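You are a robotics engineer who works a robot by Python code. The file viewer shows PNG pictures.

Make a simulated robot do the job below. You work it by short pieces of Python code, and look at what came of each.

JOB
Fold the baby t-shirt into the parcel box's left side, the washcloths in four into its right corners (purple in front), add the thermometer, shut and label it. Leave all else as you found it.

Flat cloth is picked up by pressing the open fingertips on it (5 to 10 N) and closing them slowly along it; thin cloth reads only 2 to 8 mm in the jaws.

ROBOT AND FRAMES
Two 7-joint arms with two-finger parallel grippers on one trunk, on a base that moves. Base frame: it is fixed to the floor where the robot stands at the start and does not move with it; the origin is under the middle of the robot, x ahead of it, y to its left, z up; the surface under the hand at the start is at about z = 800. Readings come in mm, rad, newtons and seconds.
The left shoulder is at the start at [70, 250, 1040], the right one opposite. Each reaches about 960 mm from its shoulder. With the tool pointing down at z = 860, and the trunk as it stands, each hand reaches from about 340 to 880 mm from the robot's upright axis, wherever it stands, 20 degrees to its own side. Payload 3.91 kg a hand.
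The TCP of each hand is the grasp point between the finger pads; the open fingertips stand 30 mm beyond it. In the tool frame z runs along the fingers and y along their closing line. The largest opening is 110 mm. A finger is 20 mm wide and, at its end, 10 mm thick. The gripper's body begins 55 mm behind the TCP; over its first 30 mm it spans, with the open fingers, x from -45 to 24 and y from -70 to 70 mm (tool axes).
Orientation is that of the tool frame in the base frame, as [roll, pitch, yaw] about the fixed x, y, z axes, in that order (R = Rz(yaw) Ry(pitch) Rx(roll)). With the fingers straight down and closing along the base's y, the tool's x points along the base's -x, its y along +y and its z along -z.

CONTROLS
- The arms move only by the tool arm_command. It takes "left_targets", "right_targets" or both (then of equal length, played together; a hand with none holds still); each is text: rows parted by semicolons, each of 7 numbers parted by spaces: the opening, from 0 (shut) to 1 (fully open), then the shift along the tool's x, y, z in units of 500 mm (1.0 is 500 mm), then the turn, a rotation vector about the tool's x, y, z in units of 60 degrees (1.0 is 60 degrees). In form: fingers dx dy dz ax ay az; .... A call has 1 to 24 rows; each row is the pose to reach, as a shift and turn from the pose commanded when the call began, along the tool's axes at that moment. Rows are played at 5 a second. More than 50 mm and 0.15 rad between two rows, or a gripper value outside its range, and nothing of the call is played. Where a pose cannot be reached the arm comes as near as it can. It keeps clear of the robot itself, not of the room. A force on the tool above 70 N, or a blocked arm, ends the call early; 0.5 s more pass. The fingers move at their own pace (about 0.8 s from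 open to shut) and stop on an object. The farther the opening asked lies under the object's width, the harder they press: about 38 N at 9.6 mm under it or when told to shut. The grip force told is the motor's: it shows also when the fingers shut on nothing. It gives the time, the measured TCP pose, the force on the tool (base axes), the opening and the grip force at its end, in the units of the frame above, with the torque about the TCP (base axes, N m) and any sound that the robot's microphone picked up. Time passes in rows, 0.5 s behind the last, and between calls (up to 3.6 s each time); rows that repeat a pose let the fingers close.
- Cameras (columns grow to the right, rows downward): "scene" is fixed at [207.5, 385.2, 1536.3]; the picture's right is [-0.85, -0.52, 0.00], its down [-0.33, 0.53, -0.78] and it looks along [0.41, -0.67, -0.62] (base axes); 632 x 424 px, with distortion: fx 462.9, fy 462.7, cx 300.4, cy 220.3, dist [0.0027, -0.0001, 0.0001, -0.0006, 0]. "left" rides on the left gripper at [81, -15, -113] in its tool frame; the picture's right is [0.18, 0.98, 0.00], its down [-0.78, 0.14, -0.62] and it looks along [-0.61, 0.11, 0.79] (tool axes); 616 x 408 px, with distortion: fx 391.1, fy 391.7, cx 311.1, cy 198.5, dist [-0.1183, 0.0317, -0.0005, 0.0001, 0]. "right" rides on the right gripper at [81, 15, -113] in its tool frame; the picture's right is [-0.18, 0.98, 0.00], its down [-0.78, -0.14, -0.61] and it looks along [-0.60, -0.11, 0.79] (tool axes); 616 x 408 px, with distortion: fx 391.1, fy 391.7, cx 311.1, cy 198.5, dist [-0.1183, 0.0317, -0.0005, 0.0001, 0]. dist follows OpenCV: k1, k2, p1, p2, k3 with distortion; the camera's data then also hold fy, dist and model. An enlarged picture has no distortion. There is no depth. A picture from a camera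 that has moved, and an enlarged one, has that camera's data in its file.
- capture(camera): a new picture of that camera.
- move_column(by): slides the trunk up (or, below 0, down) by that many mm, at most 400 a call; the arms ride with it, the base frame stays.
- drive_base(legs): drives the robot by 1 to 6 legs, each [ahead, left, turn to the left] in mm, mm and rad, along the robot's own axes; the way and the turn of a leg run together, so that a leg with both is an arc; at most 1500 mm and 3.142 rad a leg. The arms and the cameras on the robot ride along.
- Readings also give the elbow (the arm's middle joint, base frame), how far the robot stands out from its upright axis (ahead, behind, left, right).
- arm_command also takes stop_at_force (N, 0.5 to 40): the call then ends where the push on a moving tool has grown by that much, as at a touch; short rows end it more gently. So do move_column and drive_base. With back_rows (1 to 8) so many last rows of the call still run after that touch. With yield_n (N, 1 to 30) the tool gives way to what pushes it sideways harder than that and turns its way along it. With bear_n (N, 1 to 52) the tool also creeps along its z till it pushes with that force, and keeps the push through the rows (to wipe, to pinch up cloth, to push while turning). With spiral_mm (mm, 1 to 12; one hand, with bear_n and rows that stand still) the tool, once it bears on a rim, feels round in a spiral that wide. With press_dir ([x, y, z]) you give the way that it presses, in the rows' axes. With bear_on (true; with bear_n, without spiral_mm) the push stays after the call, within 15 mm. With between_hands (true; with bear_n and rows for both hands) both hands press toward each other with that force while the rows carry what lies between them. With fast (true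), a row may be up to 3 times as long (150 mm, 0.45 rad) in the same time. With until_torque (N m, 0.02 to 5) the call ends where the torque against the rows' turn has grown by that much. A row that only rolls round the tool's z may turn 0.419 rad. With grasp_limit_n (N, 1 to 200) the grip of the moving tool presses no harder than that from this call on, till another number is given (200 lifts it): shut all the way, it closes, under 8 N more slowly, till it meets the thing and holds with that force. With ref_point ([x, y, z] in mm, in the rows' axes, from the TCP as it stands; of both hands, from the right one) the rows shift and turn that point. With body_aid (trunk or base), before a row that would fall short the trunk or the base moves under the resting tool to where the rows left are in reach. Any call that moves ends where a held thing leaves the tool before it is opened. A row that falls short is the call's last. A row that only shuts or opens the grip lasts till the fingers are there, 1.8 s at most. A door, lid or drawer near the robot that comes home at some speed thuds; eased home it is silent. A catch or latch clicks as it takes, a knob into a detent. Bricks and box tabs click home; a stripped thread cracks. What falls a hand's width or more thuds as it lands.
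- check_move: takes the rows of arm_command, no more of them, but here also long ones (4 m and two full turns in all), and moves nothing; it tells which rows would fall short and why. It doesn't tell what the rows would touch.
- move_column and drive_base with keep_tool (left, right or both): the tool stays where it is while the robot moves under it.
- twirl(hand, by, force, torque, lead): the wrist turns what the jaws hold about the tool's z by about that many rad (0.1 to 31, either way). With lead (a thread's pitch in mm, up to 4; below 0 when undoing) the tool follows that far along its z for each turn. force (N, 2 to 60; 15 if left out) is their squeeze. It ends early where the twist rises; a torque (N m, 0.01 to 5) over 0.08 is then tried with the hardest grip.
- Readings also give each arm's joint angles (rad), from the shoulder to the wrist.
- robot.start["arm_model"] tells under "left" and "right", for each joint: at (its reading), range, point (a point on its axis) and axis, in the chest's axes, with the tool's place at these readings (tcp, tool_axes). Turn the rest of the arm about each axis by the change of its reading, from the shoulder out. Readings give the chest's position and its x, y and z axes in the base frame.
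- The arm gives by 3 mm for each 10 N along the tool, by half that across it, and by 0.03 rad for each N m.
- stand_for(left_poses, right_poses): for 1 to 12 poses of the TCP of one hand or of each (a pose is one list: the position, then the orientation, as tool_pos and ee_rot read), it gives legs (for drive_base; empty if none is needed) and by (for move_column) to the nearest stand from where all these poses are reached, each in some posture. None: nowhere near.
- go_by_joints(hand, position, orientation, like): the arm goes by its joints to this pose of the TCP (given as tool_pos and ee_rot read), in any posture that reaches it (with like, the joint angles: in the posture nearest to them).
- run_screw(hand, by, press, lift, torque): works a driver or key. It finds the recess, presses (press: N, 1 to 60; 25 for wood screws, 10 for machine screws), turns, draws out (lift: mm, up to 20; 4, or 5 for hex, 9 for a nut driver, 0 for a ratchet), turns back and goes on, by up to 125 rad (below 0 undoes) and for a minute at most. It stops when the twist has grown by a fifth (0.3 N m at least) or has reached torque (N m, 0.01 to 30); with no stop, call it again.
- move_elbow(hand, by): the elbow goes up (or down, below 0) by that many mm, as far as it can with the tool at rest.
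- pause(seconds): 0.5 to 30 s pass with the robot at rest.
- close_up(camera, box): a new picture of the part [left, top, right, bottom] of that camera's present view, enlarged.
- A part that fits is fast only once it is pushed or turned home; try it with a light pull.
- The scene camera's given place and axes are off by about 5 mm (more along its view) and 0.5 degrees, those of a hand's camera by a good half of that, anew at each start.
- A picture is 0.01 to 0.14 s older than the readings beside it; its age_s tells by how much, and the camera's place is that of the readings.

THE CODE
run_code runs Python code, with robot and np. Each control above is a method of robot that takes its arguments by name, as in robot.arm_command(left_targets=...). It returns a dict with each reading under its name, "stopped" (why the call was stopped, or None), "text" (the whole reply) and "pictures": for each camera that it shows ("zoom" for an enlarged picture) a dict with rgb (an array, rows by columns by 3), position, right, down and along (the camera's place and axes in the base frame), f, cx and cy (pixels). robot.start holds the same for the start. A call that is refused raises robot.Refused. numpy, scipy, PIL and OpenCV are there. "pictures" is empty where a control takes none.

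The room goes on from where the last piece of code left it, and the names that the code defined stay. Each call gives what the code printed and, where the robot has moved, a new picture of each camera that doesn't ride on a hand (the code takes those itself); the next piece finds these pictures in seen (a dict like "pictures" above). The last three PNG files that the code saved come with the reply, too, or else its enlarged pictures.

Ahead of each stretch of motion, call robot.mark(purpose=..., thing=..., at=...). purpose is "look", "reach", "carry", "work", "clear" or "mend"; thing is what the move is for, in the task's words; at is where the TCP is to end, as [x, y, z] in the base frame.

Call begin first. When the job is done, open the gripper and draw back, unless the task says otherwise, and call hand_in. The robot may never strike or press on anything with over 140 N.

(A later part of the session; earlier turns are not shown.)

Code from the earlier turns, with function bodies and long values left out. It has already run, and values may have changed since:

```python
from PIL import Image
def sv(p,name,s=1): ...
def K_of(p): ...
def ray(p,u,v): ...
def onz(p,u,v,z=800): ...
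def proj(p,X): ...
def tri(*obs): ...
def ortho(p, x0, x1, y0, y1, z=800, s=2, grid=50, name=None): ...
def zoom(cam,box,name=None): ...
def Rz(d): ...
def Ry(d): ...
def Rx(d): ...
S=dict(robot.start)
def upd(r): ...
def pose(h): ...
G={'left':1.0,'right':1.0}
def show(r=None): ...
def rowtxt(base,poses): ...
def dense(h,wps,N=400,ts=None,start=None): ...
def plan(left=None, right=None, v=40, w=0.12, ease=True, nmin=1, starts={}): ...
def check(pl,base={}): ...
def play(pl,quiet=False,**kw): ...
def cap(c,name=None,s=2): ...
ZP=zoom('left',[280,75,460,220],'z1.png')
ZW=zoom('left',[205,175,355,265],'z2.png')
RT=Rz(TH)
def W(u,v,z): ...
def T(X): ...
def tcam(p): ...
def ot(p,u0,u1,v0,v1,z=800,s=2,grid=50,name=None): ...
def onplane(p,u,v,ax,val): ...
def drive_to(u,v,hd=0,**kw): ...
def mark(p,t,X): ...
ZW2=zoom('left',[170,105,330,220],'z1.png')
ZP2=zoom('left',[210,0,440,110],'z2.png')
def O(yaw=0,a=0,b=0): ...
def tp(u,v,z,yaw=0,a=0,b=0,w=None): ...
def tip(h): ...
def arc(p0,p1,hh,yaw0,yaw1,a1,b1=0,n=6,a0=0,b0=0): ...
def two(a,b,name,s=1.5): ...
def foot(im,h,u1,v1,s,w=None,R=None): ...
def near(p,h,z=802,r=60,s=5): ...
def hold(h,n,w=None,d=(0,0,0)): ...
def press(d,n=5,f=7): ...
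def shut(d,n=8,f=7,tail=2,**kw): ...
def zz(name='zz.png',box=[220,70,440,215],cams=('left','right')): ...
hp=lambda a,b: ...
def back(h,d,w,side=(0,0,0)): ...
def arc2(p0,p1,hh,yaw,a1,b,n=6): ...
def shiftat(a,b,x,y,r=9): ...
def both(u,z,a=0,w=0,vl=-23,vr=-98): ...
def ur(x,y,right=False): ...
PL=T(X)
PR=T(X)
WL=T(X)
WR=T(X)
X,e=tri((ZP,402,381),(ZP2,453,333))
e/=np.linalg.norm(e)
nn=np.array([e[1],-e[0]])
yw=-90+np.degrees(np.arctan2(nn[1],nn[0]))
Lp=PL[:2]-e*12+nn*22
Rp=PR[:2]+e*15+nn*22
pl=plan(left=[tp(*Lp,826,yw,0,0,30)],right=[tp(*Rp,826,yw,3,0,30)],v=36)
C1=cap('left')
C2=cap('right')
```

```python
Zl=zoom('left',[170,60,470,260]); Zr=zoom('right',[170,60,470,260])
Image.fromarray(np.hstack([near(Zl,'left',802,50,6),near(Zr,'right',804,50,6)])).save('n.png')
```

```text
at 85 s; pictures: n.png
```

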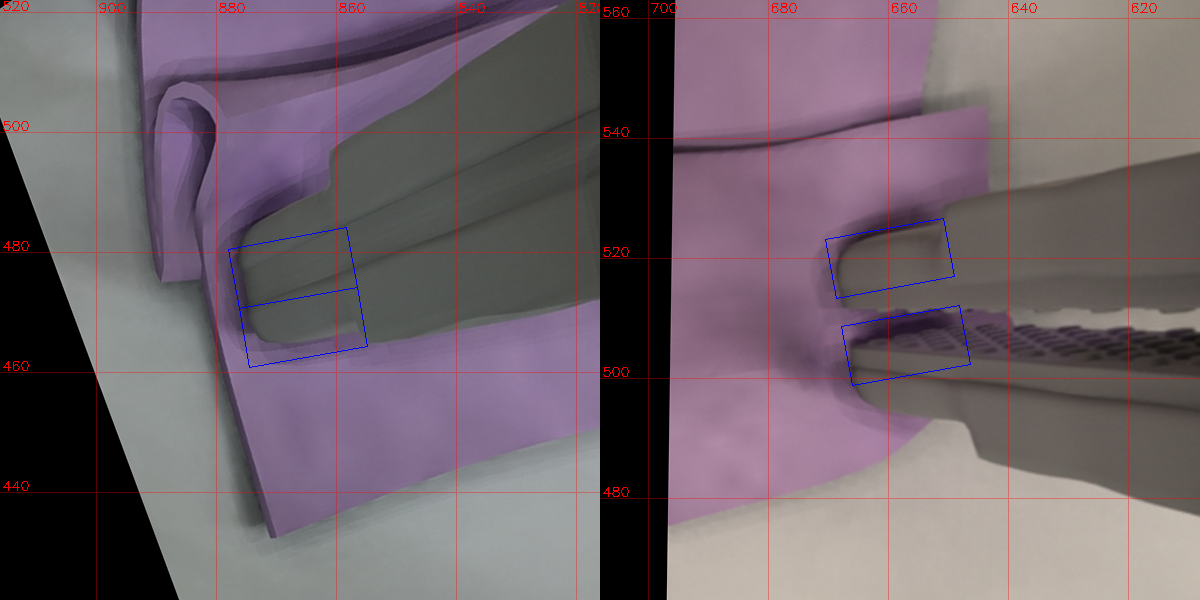

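```python
tl=tip('left')
mark('mend','purple washcloth (left corner)',tp(455.5,861,802)[0])
pl=plan(left=[tp(tl[0]-2,tl[1],815,-79,1,0,6),tp(459,862,817,-76,3,0,22),tp(455.5,861,808,-75,3,0,26)],v=10,w=0.05,ease=False)
r=play(pl,quiet=True); print(tip('left'))
t=tip('left')
r=press({'left':[455.5-t[0],861-t[1],-4]},n=4,f=8)
C1=cap('left'); Image.fromarray(near(C1,'left',802,50,6)).save('n.png')
r=shut({'left':np.array([0.966,0.26])*6},n=7,f=8,tail=2)
zz()
```

```text
[456.7 861.1 805.3]
t 87.2 stopped: None
  left [563.6, 793.6, 832.9] [3.086, -0.001, 1.7] F [0.4, 1.7, 7.9] w 25.8 g 0.0 q [1.223, 1.079, -1.817, 2.236, 1.019, -1.257, -0.03] el [471.0, 1132.4, 1150.1]
  right [593.2, 588.2, 834.4] [3.087, 0.002, 1.619] F [-1.4, 0.2, 6.3] w 4.7 g 4.7 q [1.319, 0.152, -1.824, 1.737, -1.929, 1.33, -0.089] el [543.6, 230.1, 1122.5]
  >> ["left joints allow a turn about the tool's z of: [3.142, -3.142]"]
[array([455.9, 861.3, 802.9])]
t 90.8 stopped: None
  left [568.8, 794.0, 832.0] [3.088, 0.008, 1.703] F [-2.3, -0.3, 8.2] w 0.3 g 29.5 q [1.222, 1.08, -1.81, 2.224, 1.026, -1.244, -0.038] el [471.4, 1132.5, 1146.7]
  right [593.2, 588.2, 834.4] [3.087, 0.002, 1.619] F [-1.8, -0.2, 6.5] w 4.7 g 4.7 q [1.319, 0.15, -1.824, 1.737, -1.929, 1.33, -0.089] el [543.6, 230.1, 1122.5]
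  >> ["left joints allow a turn about the tool's z of: [3.142, -3.142]"]
[array([461. , 862.1, 802. ])]
at 91 s; pictures: scene, n.png, zz.png
```

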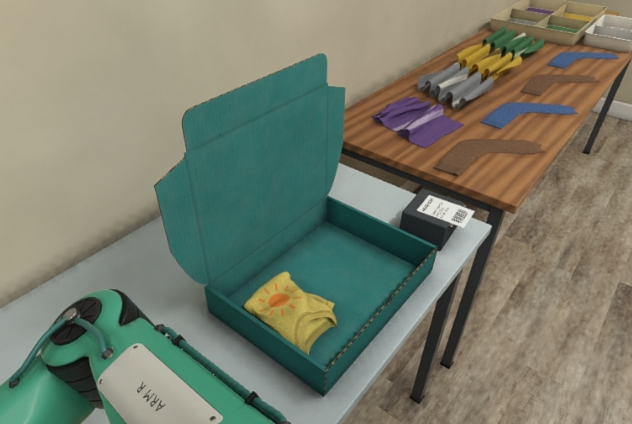

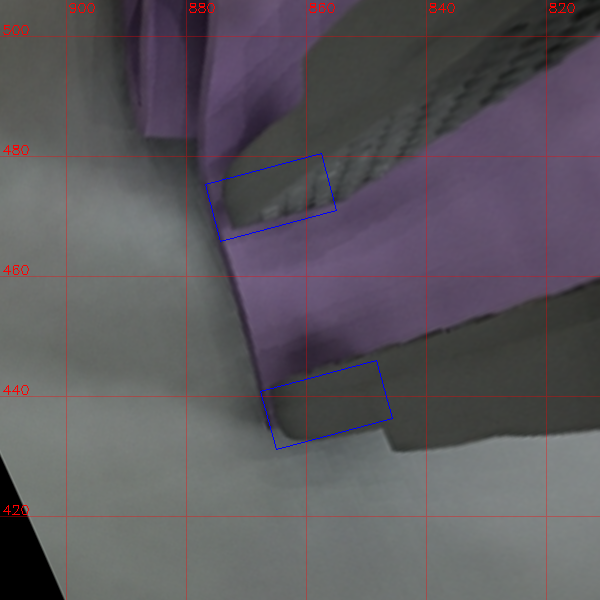

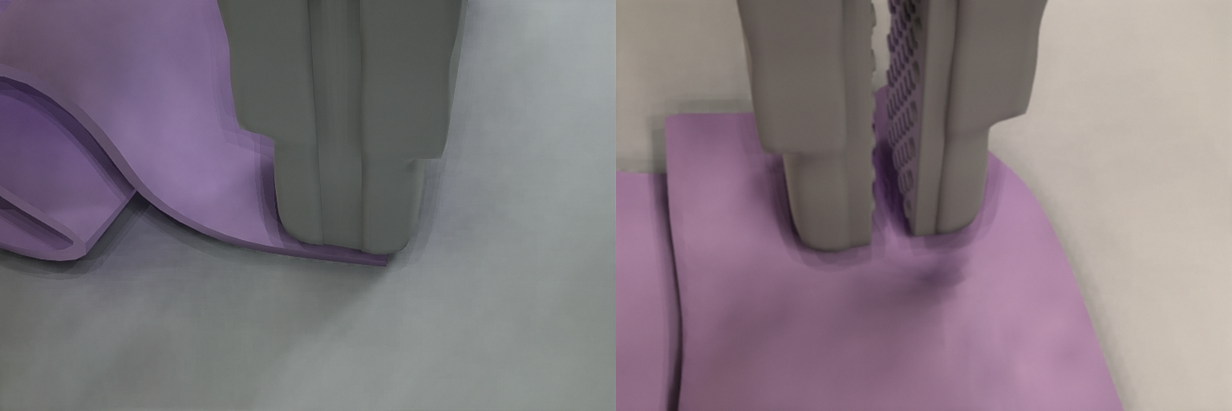

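```python
tl,tr=tip('left'),tip('right')
pL,RL=pose('left'); pR,RR=pose('right')
Lw=[(pL+RT@np.array([-52,-6,0.3]),RL,0)]
Rw=[(pR+RT@np.array([-62,-4,14]),O(-82,0,0),0)]
pl=plan(left=Lw,right=Rw,v=13,w=0.05)
mark('mend','purple washcloth (draw the pleat out)',Lw[-1][0])
r=play(pl); print(tip('left'),tip('right'))
C1=cap('left');C2=cap('right'); two(C1,C2,'lr.png'); zz()
```

```text
t 92.7 stopped: None
  left [517.3, 794.3, 832.6] [3.08, 0.008, 1.705] F [1.4, 0.4, 5.5] w 0.3 g 30.0 q [1.164, 1.115, -1.831, 2.353, 0.915, -1.276, 0.07] el [459.3, 1141.7, 1140.3]
  right [532.9, 589.9, 847.3] [3.141, 0.0, 1.586] F [0.4, -0.7, 0.3] w 2.2 g 38.1 q [1.306, 0.161, -1.82, 1.885, -1.92, 1.382, 0.072] el [537.7, 227.2, 1114.5]
  >> ["left joints allow a turn about the tool's z of: [3.316, -3.142]", "right joints allow a turn about the tool's z of: [3.316, -3.142]"]
[410.1 855.7 802.7] [450.7 654.9 817.3]
at 93 s; pictures: scene, lr.png, zz.png
```

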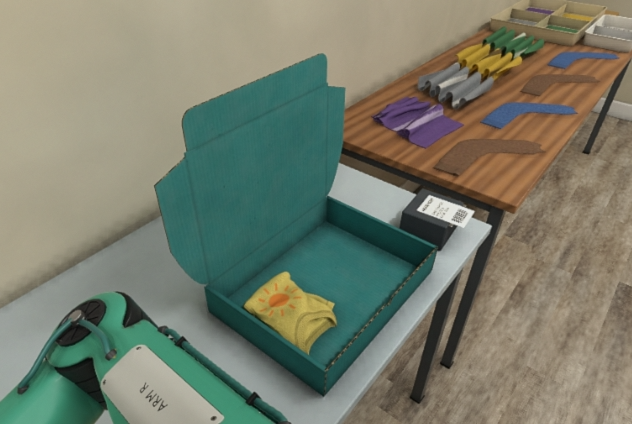

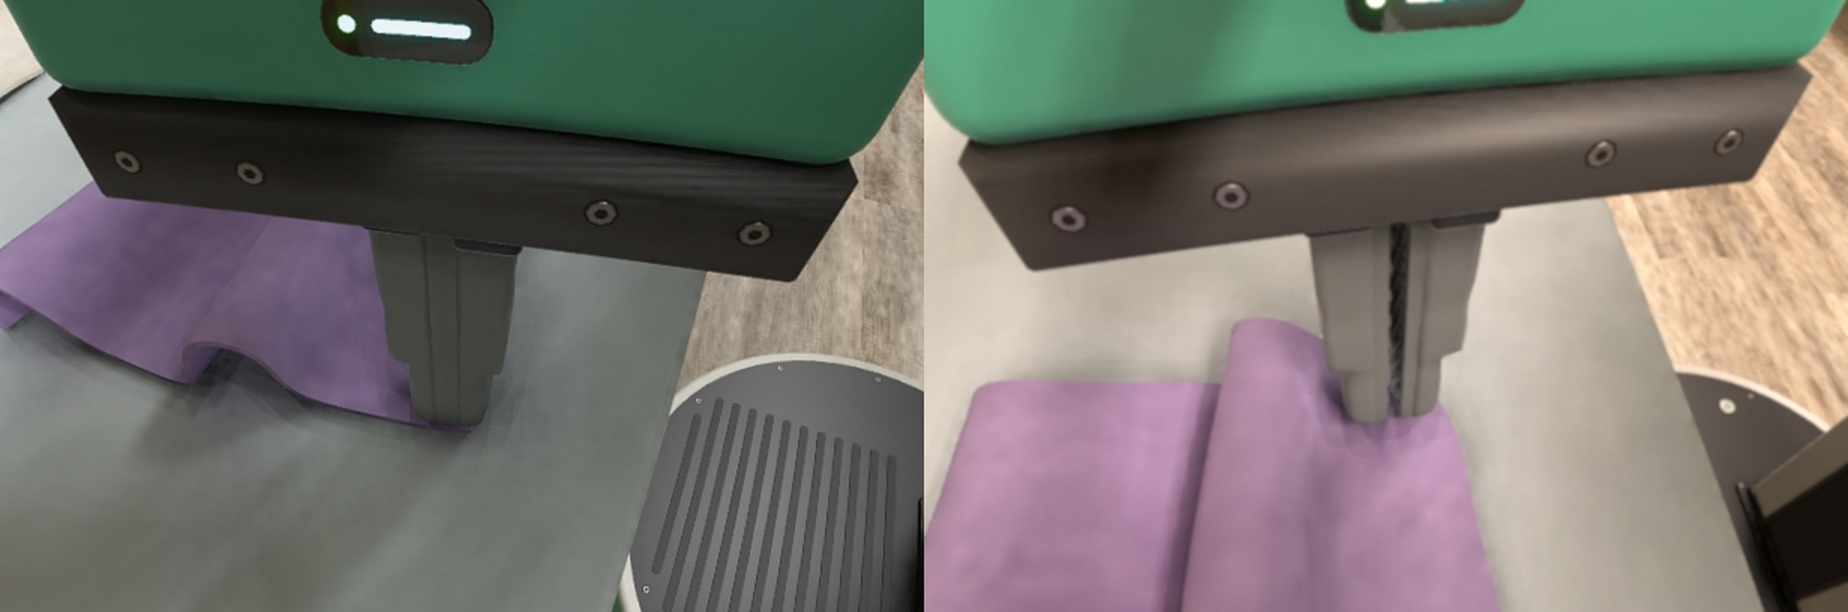

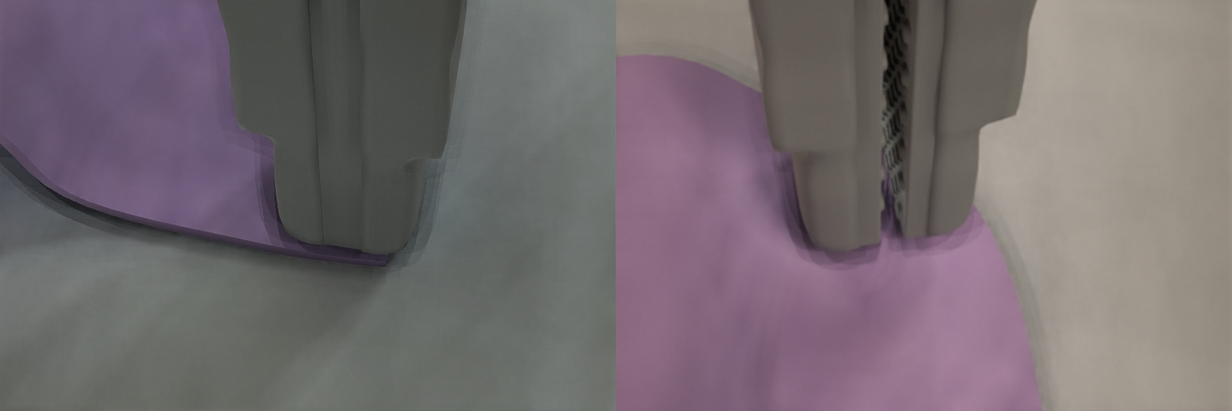

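```python
tl=tip('left')
mark('mend','purple washcloth (left corner)',tp(428,857,802)[0])
pl=plan(left=[tp(tl[0]+2,tl[1],814,-76,2,0,4),tp(422,856,818,-77,0,0,24),tp(428,857,811,-77,0,0,32)],v=10,w=0.05,ease=False)
r=play(pl,quiet=True); print(tip('left'),S['left_ee_rot'])
Zl=zoom('left',[170,60,470,260]); Image.fromarray(near(Zl,'left',802,50,6)).save('n.png'); zz()
```

```text
[427.7 858.4 807.1] [-3.132, -0.009, 1.667]
at 94 s; pictures: scene, n.png, zz.png
```

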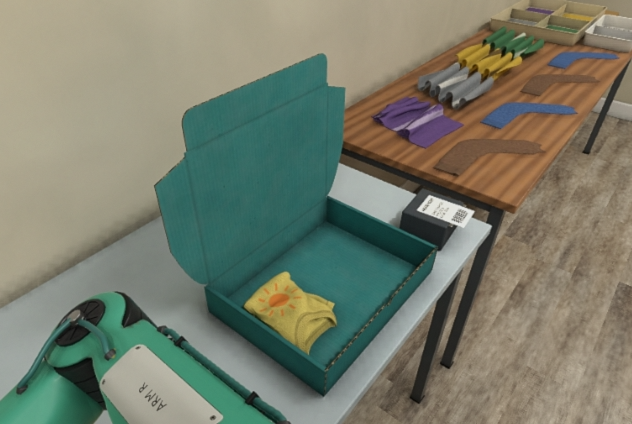

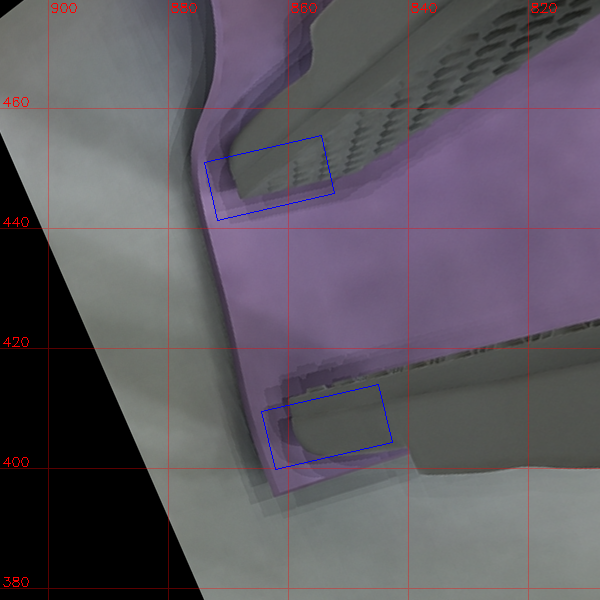

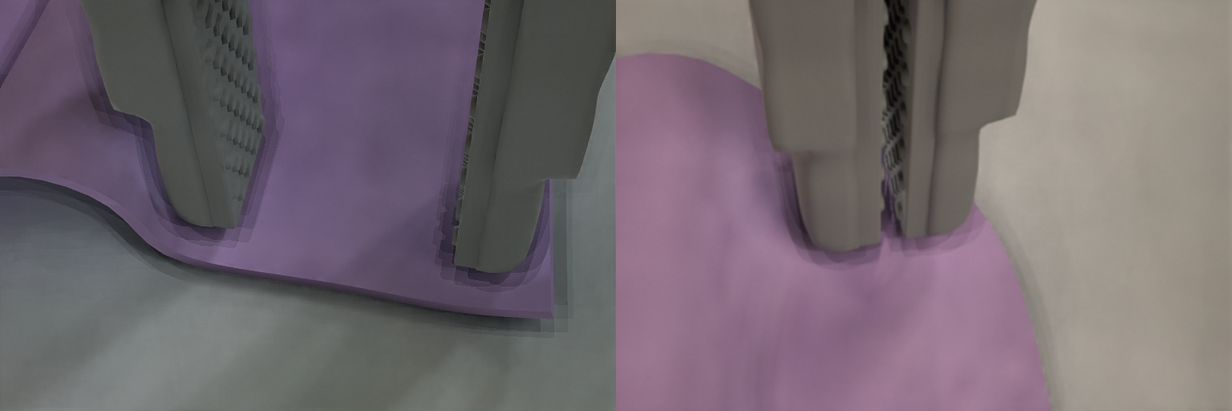

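```python
def press(d,n=5,f=7,Rs={}):
    pl={}
    for h,x in d.items():
        p,R=pose(h); x=np.array(x,float); R=Rs.get(h,R)
        pl[h]=[(p+RT@x*k,R,G[h]) for k in [0.6,1]+[1]*n]
    r=play(pl,bear_n=f); print([tip(h) for h in d],[S[h+'_torque'] for h in d]); return r
r=press({'left':[-4,-1,-3]},n=4,f=9,Rs={'left':O(-77)})
r=shut({'left':np.array([0.974,0.225])*5},n=8,f=9,tail=2)
zz()
```

```text
t 95.3 stopped: None
  left [533.6, 794.0, 831.9] [3.137, 0.004, 1.661] F [2.2, 0.1, 7.3] w 32.4 g 0.1 q [1.204, 1.1, -1.829, 2.286, 1.031, -1.257, -0.047] el [463.0, 1136.7, 1148.0]
  right [531.7, 590.6, 847.7] [-3.141, -0.001, 1.575] F [0.0, 0.3, 0.6] w 2.2 g 37.9 q [1.304, 0.159, -1.82, 1.883, -1.922, 1.384, 0.079] el [536.9, 227.4, 1116.2]
  >> ["left joints allow a turn about the tool's z of: [3.142, -3.142]"]
[array([424.7, 857.2, 801.9])] [[0.01, -0.03, 0.0]]
t 99.7 stopped: None
  left [537.3, 792.5, 832.3] [3.139, 0.001, 1.66] F [-2.0, 0.4, 8.9] w 2.9 g 37.8 q [1.204, 1.096, -1.824, 2.276, 1.042, -1.258, -0.058] el [464.4, 1138.5, 1150.5]
  right [531.4, 590.8, 848.0] [3.14, -0.002, 1.58] F [-0.3, 0.6, 0.8] w 2.2 g 38.3 q [1.304, 0.157, -1.819, 1.883, -1.92, 1.384, 0.079] el [536.9, 227.4, 1116.2]
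  >> ["left joints allow a turn about the tool's z of: [3.142, -3.142]"]
[array([428.4, 856.3, 802.3])]
at 100 s; pictures: scene, zz.png
```

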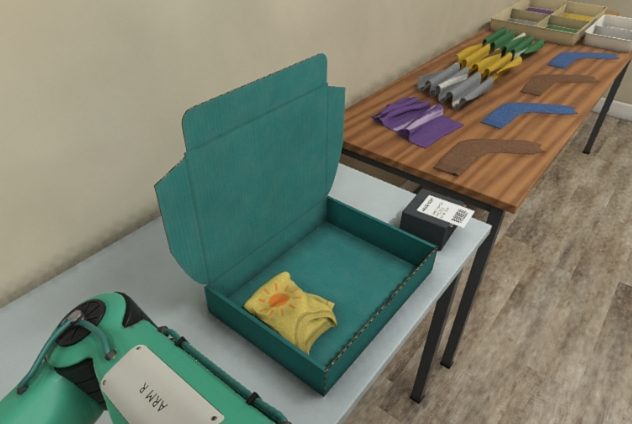

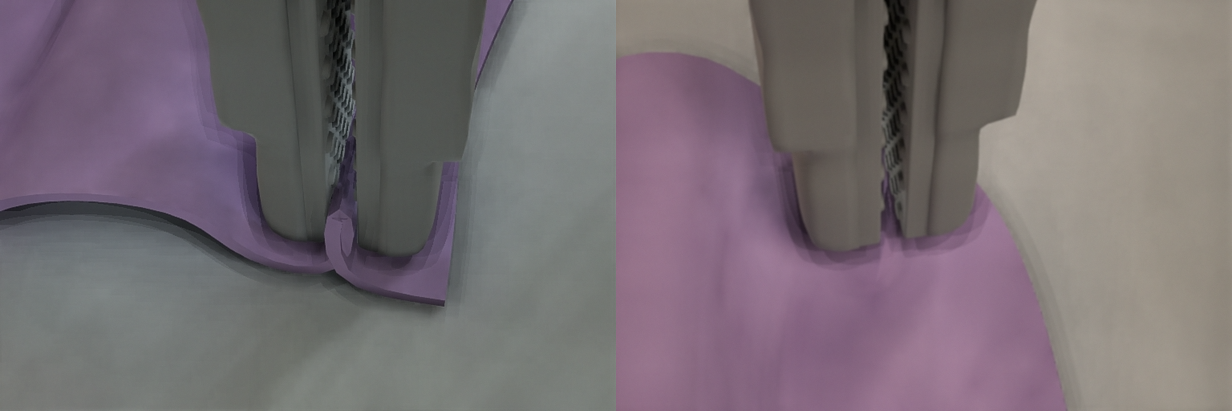

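```python
Lw=[tp(450,852,870,-82,0,0,0),tp(470,830,980,-88,0,0,0),tp(445,802.5,1040,-90,0,0,0)]
Rw=[tp(466,650,875,-85,0,0,0),tp(474,626,980,-89,0,0,0),tp(445,597.5,1040,-90,0,0,0)]
pl=plan(left=Lw,right=Rw,v=28); check(pl)
mark('work','purple washcloth (lift to hang open)',Lw[-1][0])
r=play(pl); print(tip('left'),tip('right'))
C1=cap('left');C2=cap('right'); two(C1,C2,'lr.png')
```

```text
11 rows; check: every row is in reach
t 102.4 stopped: None
  left [545.6, 740.1, 1065.3] [3.139, 0.002, 1.443] F [-0.7, 0.1, -0.8] w 2.9 g 38.0 q [1.63, 0.995, -1.518, 2.398, 1.663, -1.614, -0.157] el [509.8, 1107.0, 1237.6]
  right [520.0, 533.5, 1069.2] [-3.135, 0.001, 1.44] F [-0.7, -0.2, -0.2] w 2.2 g 37.8 q [1.6, 0.323, -1.489, 2.126, -1.496, 1.634, 0.232] el [537.6, 162.9, 1240.0]
  >> ["left joints allow a turn about the tool's z of: [2.793, -3.142]", "right joints allow a turn about the tool's z of: [2.793, -3.142]"]
[ 443.6  805.4 1035.3] [ 445.1  597.2 1039.2]
at 103 s; pictures: scene, lr.png
```

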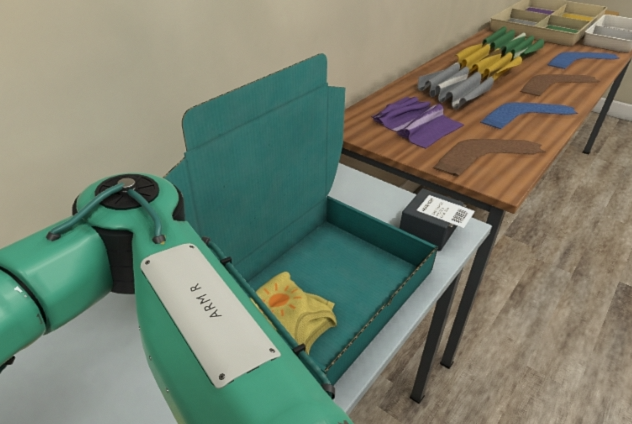

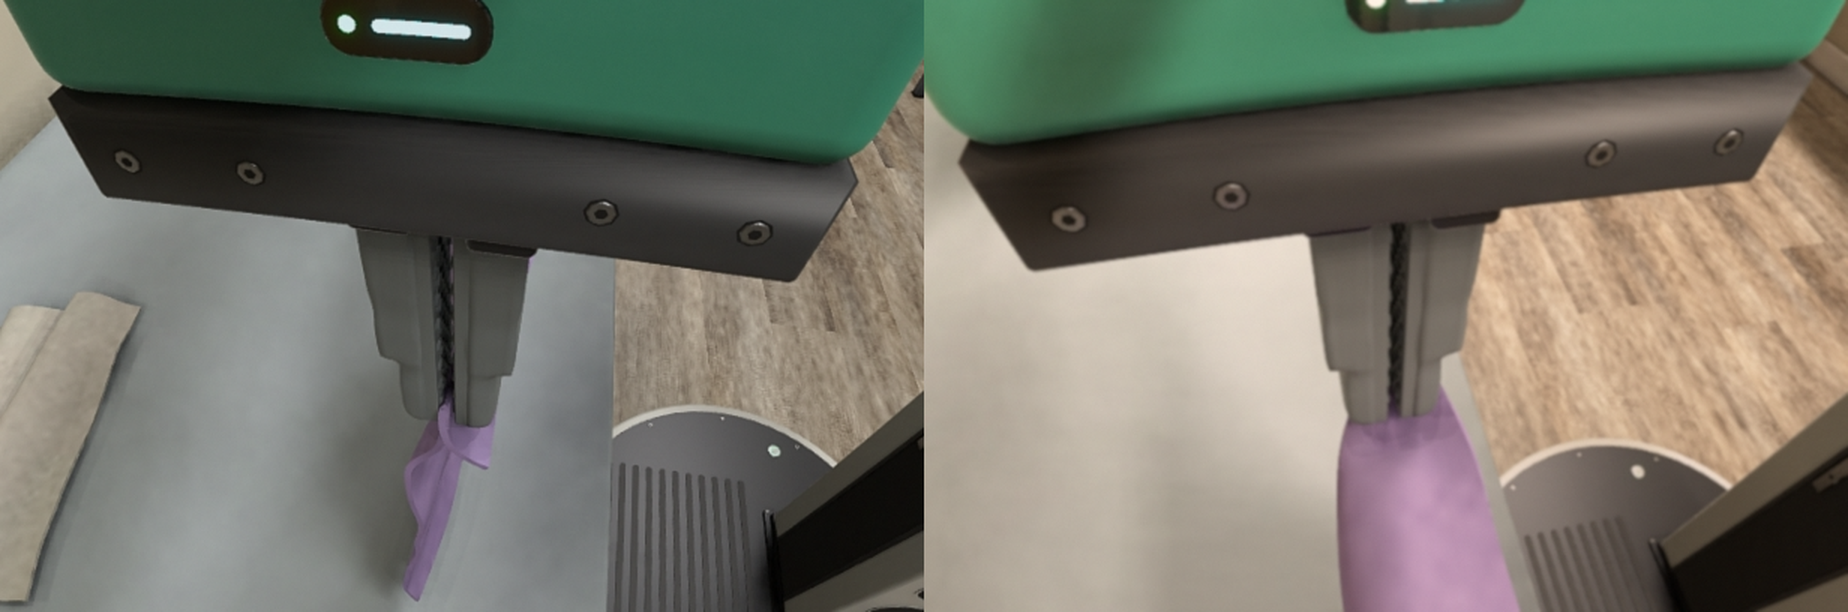

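```python
Zl=zoom('left',[230,0,440,160]); Zr=zoom('right',[200,0,410,160])
Image.fromarray(np.hstack([Zl['rgb'][::-1,::-1],Zr['rgb'][::-1,::-1]])).save('zz.png')
for vv in (810,818,826): print(onplane(C1,*ur(416,601),1,vv))
```

```text
[469.5 810.  769.4]
[465.1 818.  812.4]
[460.8 826.  855.5]
at 105 s; pictures: zz.png
```

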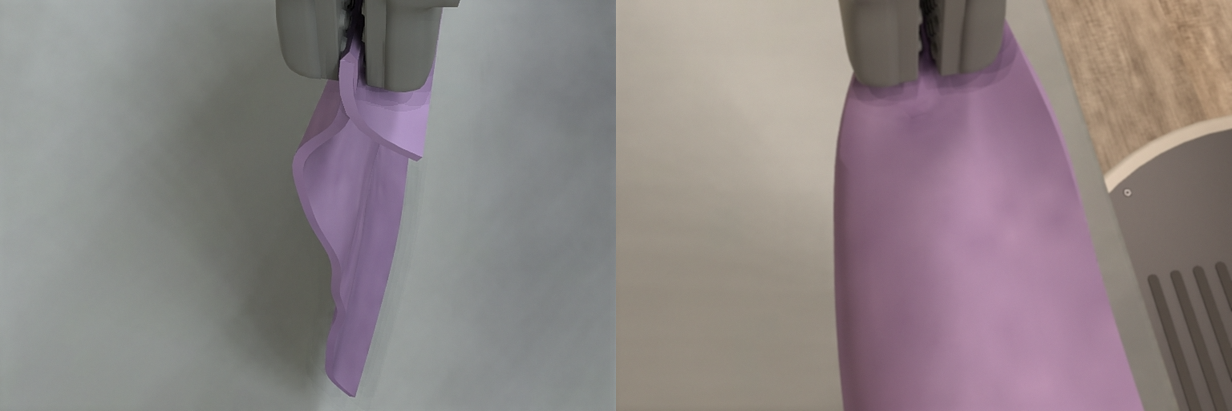

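```python
def pair(u,z,vc=700,half=102.5,a=0,w=0,du=0): return tp(u+du,vc+half,z,-90,a,0,w),tp(u-du,vc-half,z,-90,a,0,w)
def plan2(ws,**k): return plan(left=[w[0] for w in ws],right=[w[1] for w in ws],**k)
ws=[pair(448,1012),pair(472,992),pair(512,957),pair(548,924),pair(574,897)]
pl=plan2(ws,v=17); check(pl)
mark('work','purple washcloth (fold in half)',ws[-1][0][0])
r=play(pl); print(tip('left'),tip('right'))
C1=cap('left');C2=cap('right'); two(C1,C2,'lr.png')
Image.fromarray(np.hstack([ot(C1,400,640,540,860,802,2.5,20),ot(C2,400,640,540,860,802,2.5,20)])).save('o.png')
```

```text
13 rows; check: every row is in reach
t 107.8 stopped: None
  left [677.6, 720.3, 927.0] [-3.14, 0.002, 1.436] F [-0.1, 0.2, 0.0] w 2.9 g 37.7 q [1.433, 0.843, -1.682, 1.969, 1.398, -1.408, -0.422] el [550.4, 1063.1, 1182.6]
  right [649.6, 517.7, 927.9] [-3.139, -0.003, 1.442] F [-0.6, 0.4, 1.1] w 2.2 g 38.2 q [1.421, 0.314, -1.665, 1.747, -1.738, 1.456, -0.129] el [532.3, 167.6, 1163.3]
  >> ["left joints allow a turn about the tool's z of: [2.443, -3.491]", "right joints allow a turn about the tool's z of: [3.142, -2.793]"]
[576.9 803.1 897. ] [575.8 598.8 897.9]
at 108 s; pictures: scene, lr.png, o.png
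```

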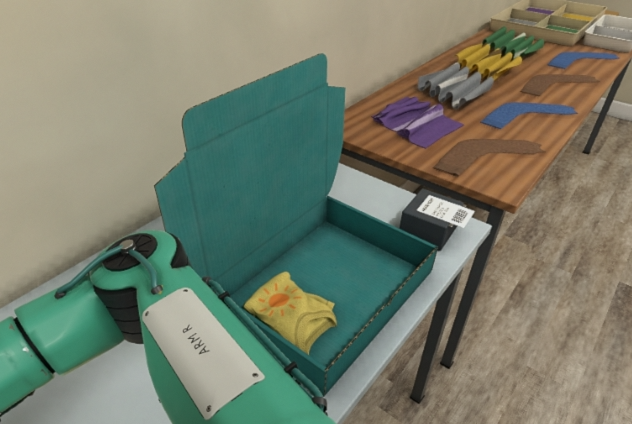

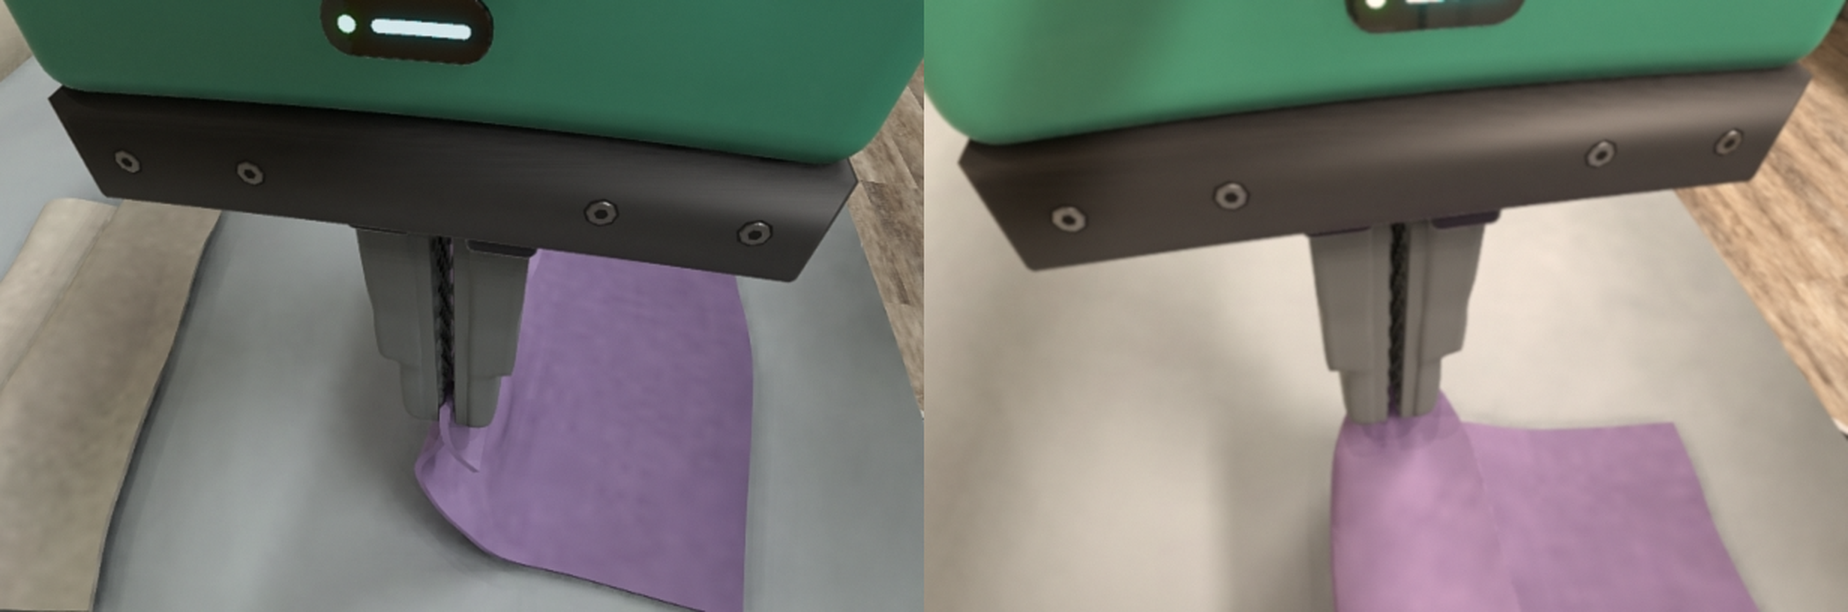

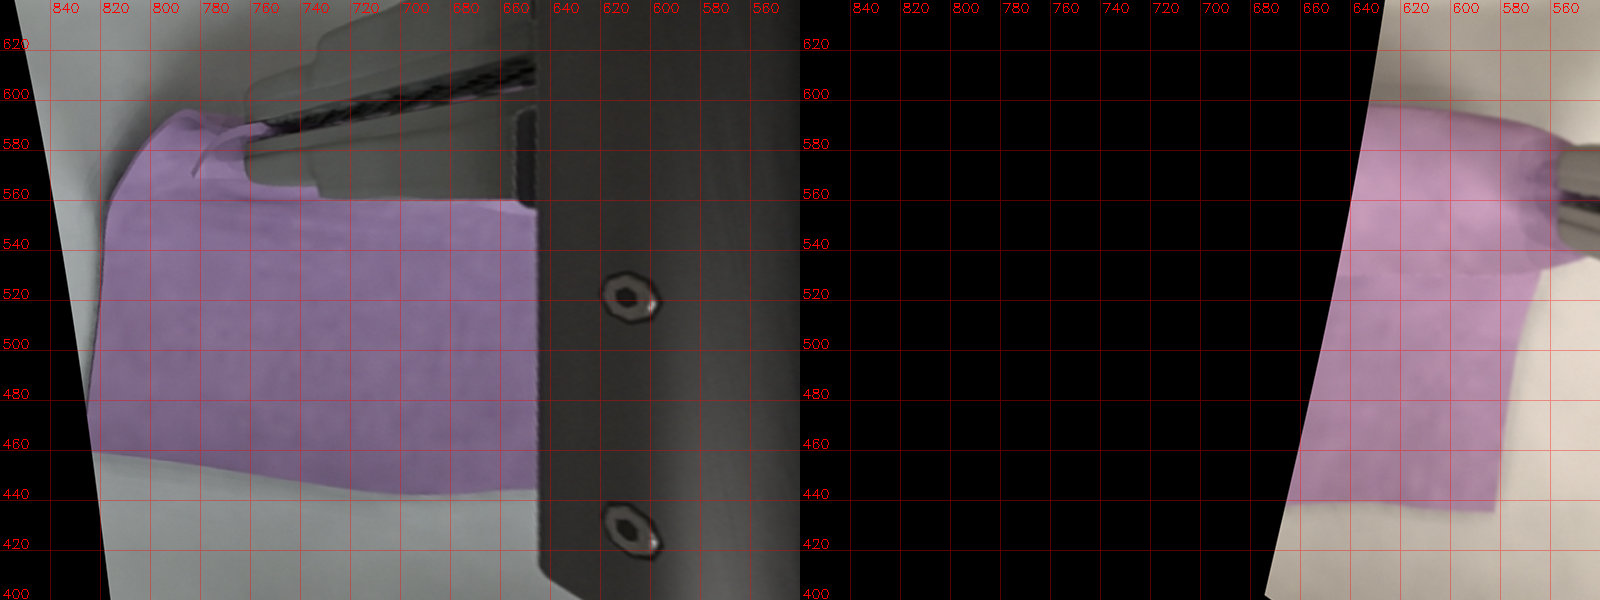

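```python
Lw=[tp(556,803,890,-91,2,0,0),tp(530,804,864,-93,6,0,0),tp(509,805,837,-95,10,0,0),tp(497,806,817,-95.5,12,0,0)]
Rw=[tp(545,599,895,-91,2,0,0),tp(505,600,869,-93,6,0,0),tp(475,601,839,-95,10,0,0),tp(458,602,817,-95.5,12,0,0)]
pl=plan(left=Lw,right=Rw,v=16,w=0.08); check(pl)
r=play(pl); print(tip('left'),tip('right'))
C1=cap('left');C2=cap('right'); two(C1,C2,'lr.png')
Image.fromarray(np.hstack([near(C1,'left',803,90,3.3),near(C2,'right',803,90,3.3)])).save('n.png')
```

```text
11 rows; check: every row is in reach
t 110.8 stopped: None
  left [590.6, 732.2, 846.4] [2.933, -0.001, 1.345] F [0.6, 0.3, -0.4] w 2.9 g 37.7 q [1.239, 0.939, -1.803, 2.234, 0.883, -1.265, -0.22] el [510.4, 1095.3, 1138.6]
  right [525.5, 536.4, 843.3] [2.927, 0.003, 1.341] F [-0.1, 0.0, 0.3] w 2.2 g 38.1 q [1.29, 0.262, -1.873, 2.054, -2.194, 1.47, 0.426] el [523.9, 189.3, 1109.1]
  >> ["left joints allow a turn about the tool's z of: [3.142, -4.712]", "right joints allow a turn about the tool's z of: [3.316, -3.84]"]
[495.3 803.  817.1] [456.7 600.2 814. ]
at 111 s; pictures: scene, lr.png, n.png
```

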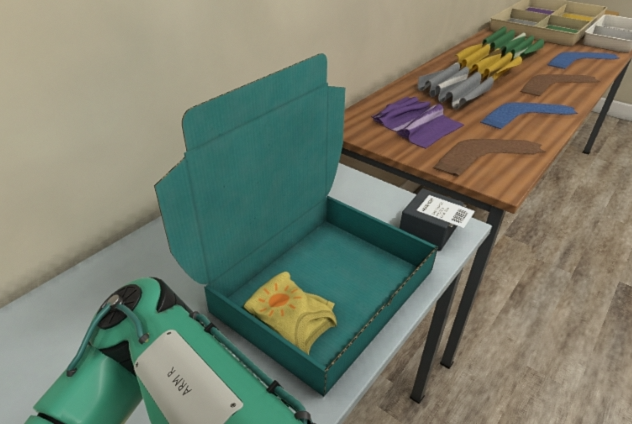

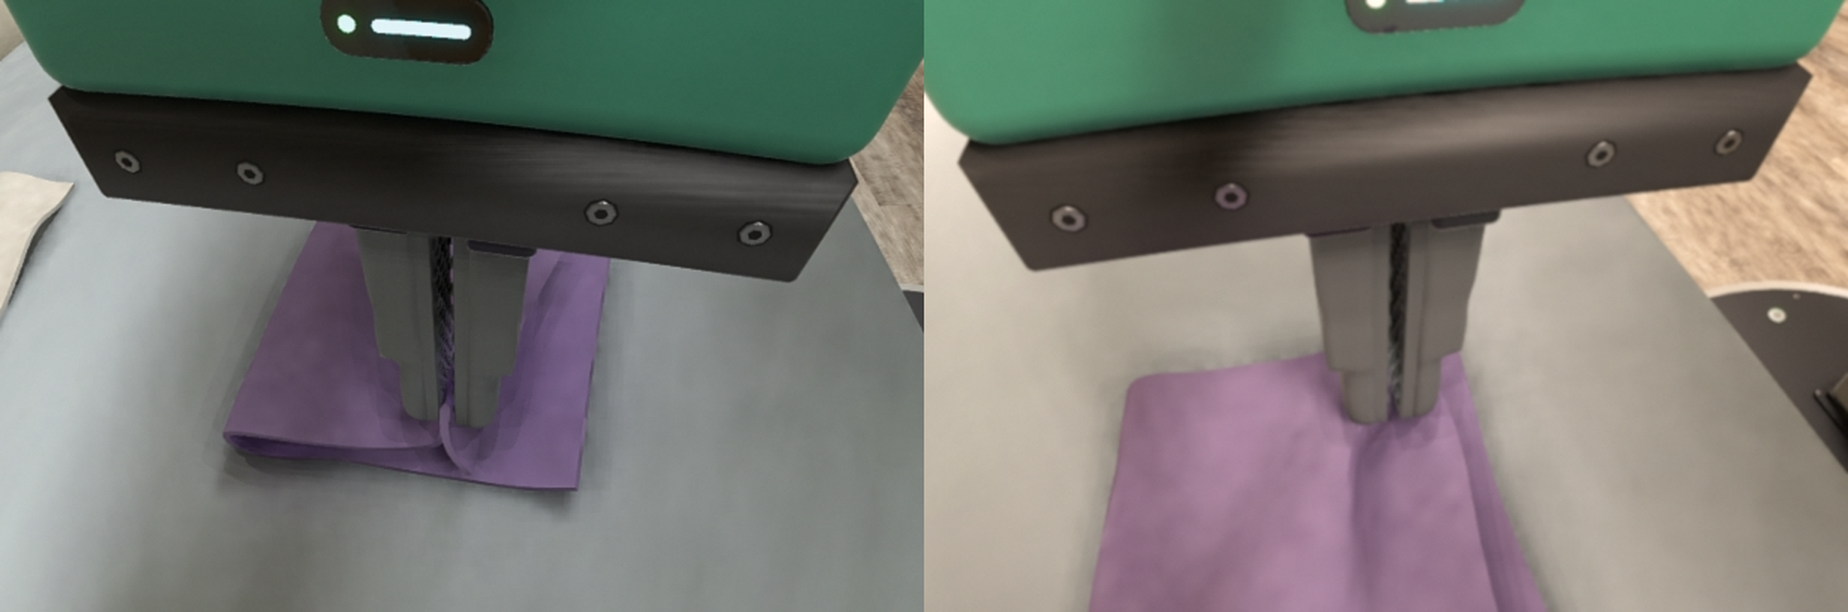

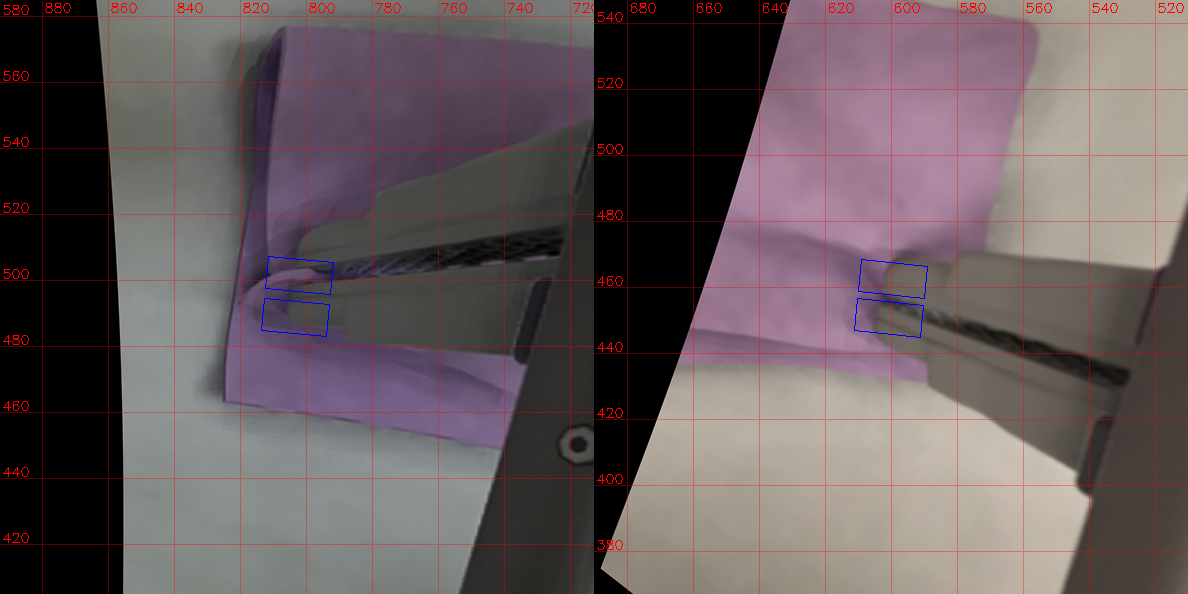

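```python
tl,tr=tip('left'),tip('right')
L0=tp(tl[0]-4,tl[1],816,-95.5,12,0,14);R0=tp(tr[0]-2,tr[1],815,-95.5,12,0,10)
L1=tp(tl[0]-11,tl[1],819,-95.5,12,0,30);R1=tp(tr[0]-5,tr[1],819,-95.5,12,0,20)
Lw=[tp(tl[0]-14,tl[1]+3,855,-95,8,0,32),tp(490,830,950,-92,0,0,32),tp(505,850,1000,-90,0,0,32)]
Rw=[tp(tr[0]-6,tr[1],850,-90,8,0,34),tp(470,640,890,-50,2,0,70),tp(490,690,880,-14,0,0,92)]
pl=plan(left=Lw,right=Rw,v=34,w=0.135,starts={'left':L1,'right':R1})
pl['left']=[L0,L1]+pl['left']; pl['right']=[R0,R1]+pl['right']; check(pl)
mark('reach','purple washcloth (middle of the strip)',tp(502,700,803)[0])
r=play(pl); print(tip('left'),tip('right'))
C1=cap('left');C2=cap('right'); two(C1,C2,'lr.png')
Image.fromarray(np.hstack([ot(C1,400,640,540,860,805,2.5,20),ot(C2,400,640,540,860,805,2.5,20)])).save('o.png')
```

```text
15 rows; check: every row is in reach
t 114.6 stopped: None
  left [611.8, 777.4, 1031.2] [3.141, 0.001, 1.442] F [-0.6, 0.4, 0.5] w 31.9 g 0.0 q [1.59, 1.07, -1.592, 2.232, 1.573, -1.56, -0.401] el [490.5, 1125.3, 1227.7]
  right [578.8, 621.4, 911.3] [-3.137, -0.001, 2.764] F [-0.1, 0.1, -0.6] w 92.1 g 0.1 q [1.47, 0.075, -1.785, 1.77, -1.719, 1.377, -1.182] el [557.9, 255.8, 1177.7]
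  >> ["left joints allow a turn about the tool's z of: [2.443, -3.316]", "right joints allow a turn about the tool's z of: [4.363, -1.745]"]
[ 504.2  851.1 1001.2] [492.  692.  881.3]
at 115 s; pictures: scene, lr.png, o.png
```

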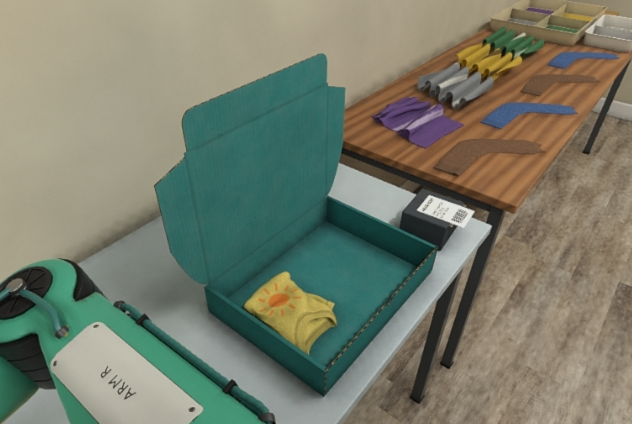

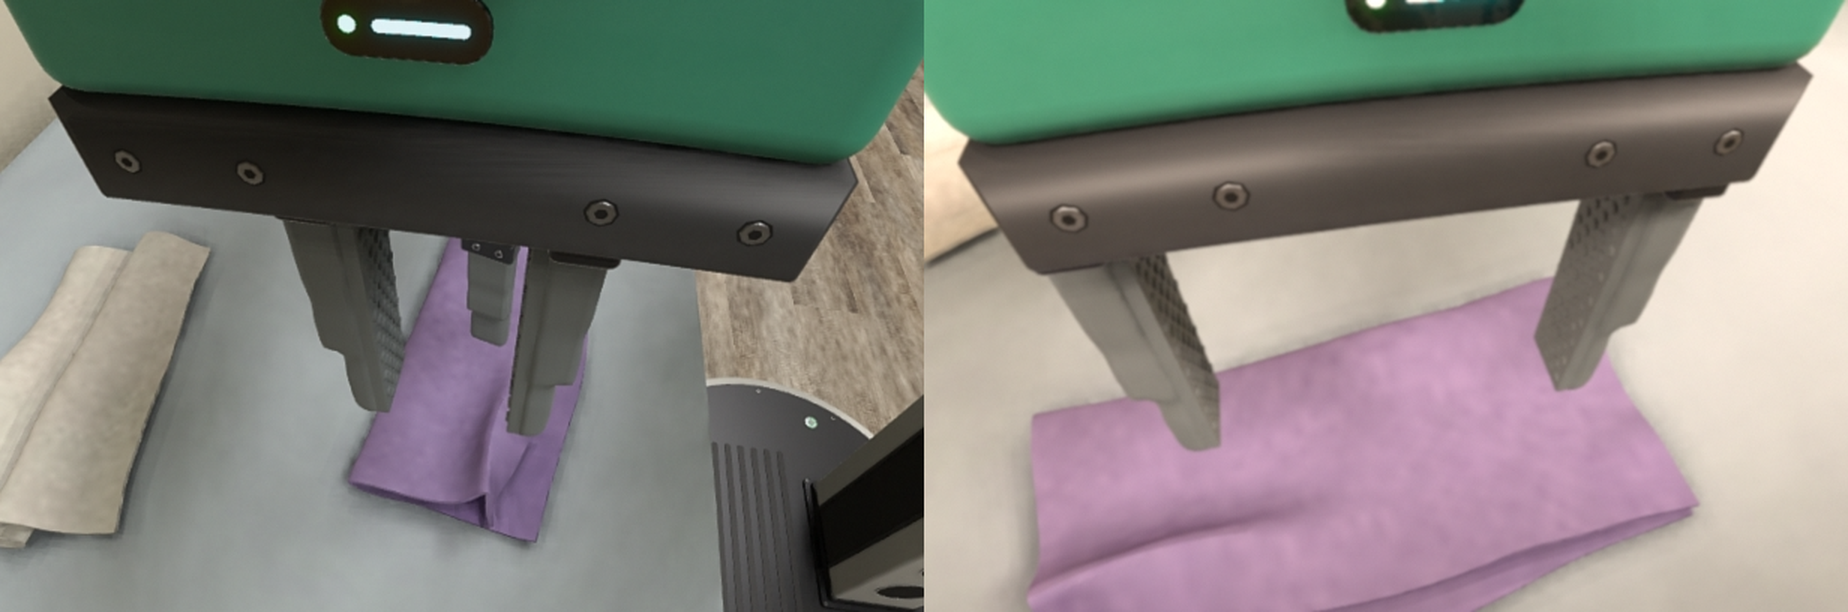

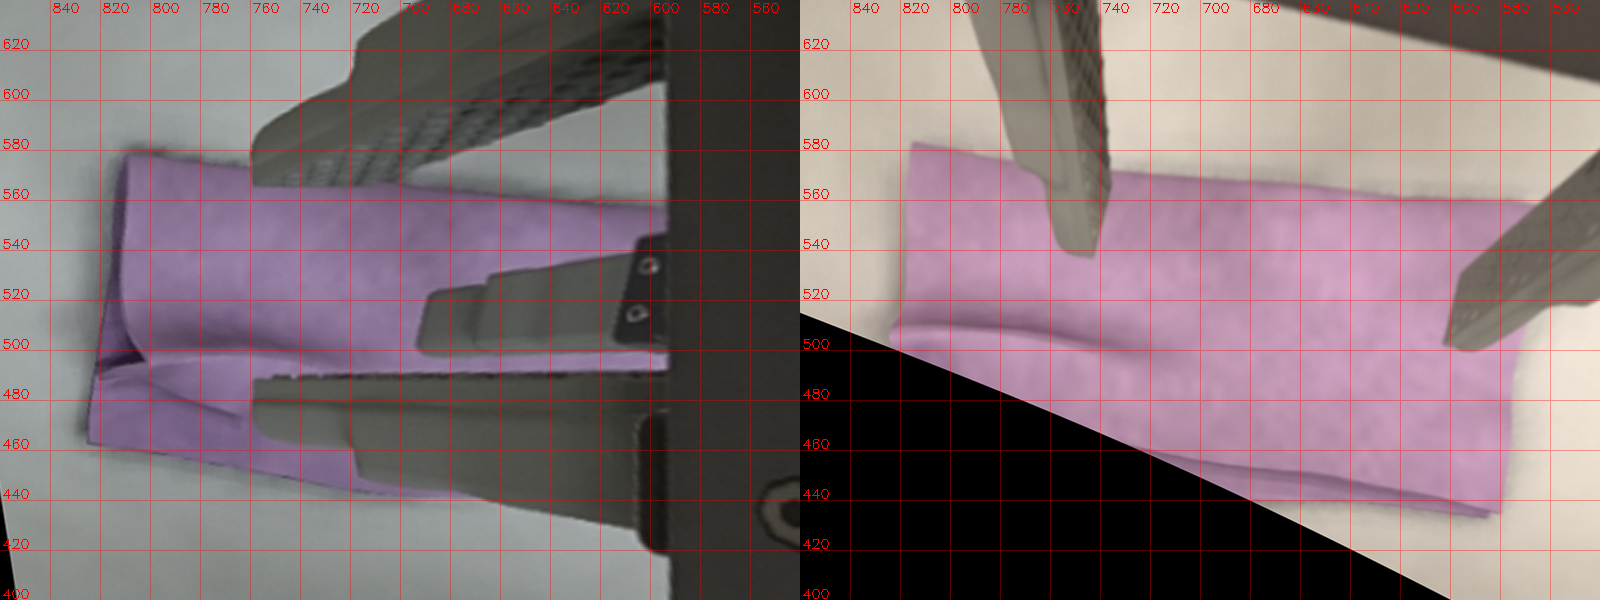

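```python
pl=plan(right=[tp(507,697.5,810,-6.2,0,0,86)],v=25); r=play(pl,quiet=True); t=tip('right'); print(t)
r=press({'right':[507-t[0],697.5-t[1],805-t[2]]},n=4,f=9,Rs={'right':O(-6.2)})
def close_to(h,w,step=5,f=9,tail=0):
    p,R=pose(h); w0=G[h]*110; n=int(np.ceil(abs(w0-w)/step))
    r=play({h:[(p,R,(w0+(w-w0)*k)/110) for k in list(np.arange(1,n+1)/n)+[1]*tail]},bear_n=f); print(tip(h)); return r
mark('work','purple washcloth (second fold)',tp(507,697.5,803)[0])
r=close_to('right',46)
C1=cap('left');C2=cap('right'); two(C1,C2,'lr.png')
Zr=zoom('right',[120,0,500,250]); Image.fromarray(Zr['rgb'][::-1,::-1]).save('zz.png')
```

```text
[507.2 697.  810.4]
t 117.5 stopped: None
  left [611.8, 777.5, 1031.1] [-3.141, 0.001, 1.44] F [0.4, 0.5, 0.2] w 31.9 g 0.2 q [1.588, 1.07, -1.593, 2.231, 1.573, -1.559, -0.405] el [490.3, 1128.3, 1225.2]
  right [594.2, 623.8, 833.9] [3.139, -0.005, 2.898] F [-1.9, -1.4, 8.1] w 86.3 g 0.1 q [1.367, 0.044, -1.873, 1.635, -1.801, 1.278, -1.379] el [555.6, 271.6, 1139.2]
  >> ["right joints allow a turn about the tool's z of: [4.887, -1.571]"]
[array([506.8, 696.6, 803.9])] [[-0.07, 0.03, 0.01]]
t 121.1 stopped: None
  left [611.5, 777.5, 1031.5] [3.141, 0.001, 1.44] F [0.9, 0.0, -0.2] w 31.9 g 0.1 q [1.59, 1.07, -1.592, 2.231, 1.573, -1.56, -0.403] el [487.2, 1126.4, 1228.8]
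  right [594.7, 624.3, 832.6] [-3.141, 0.0, 2.896] F [0.3, -0.3, 8.7] w 43.9 g 1.6 q [1.367, 0.042, -1.874, 1.635, -1.805, 1.278, -1.375] el [554.8, 271.7, 1136.4]
  >> ["right joints allow a turn about the tool's z of: [4.887, -1.571]"]
[507.4 697.1 802.6]
at 121 s; pictures: scene, lr.png, zz.png
```

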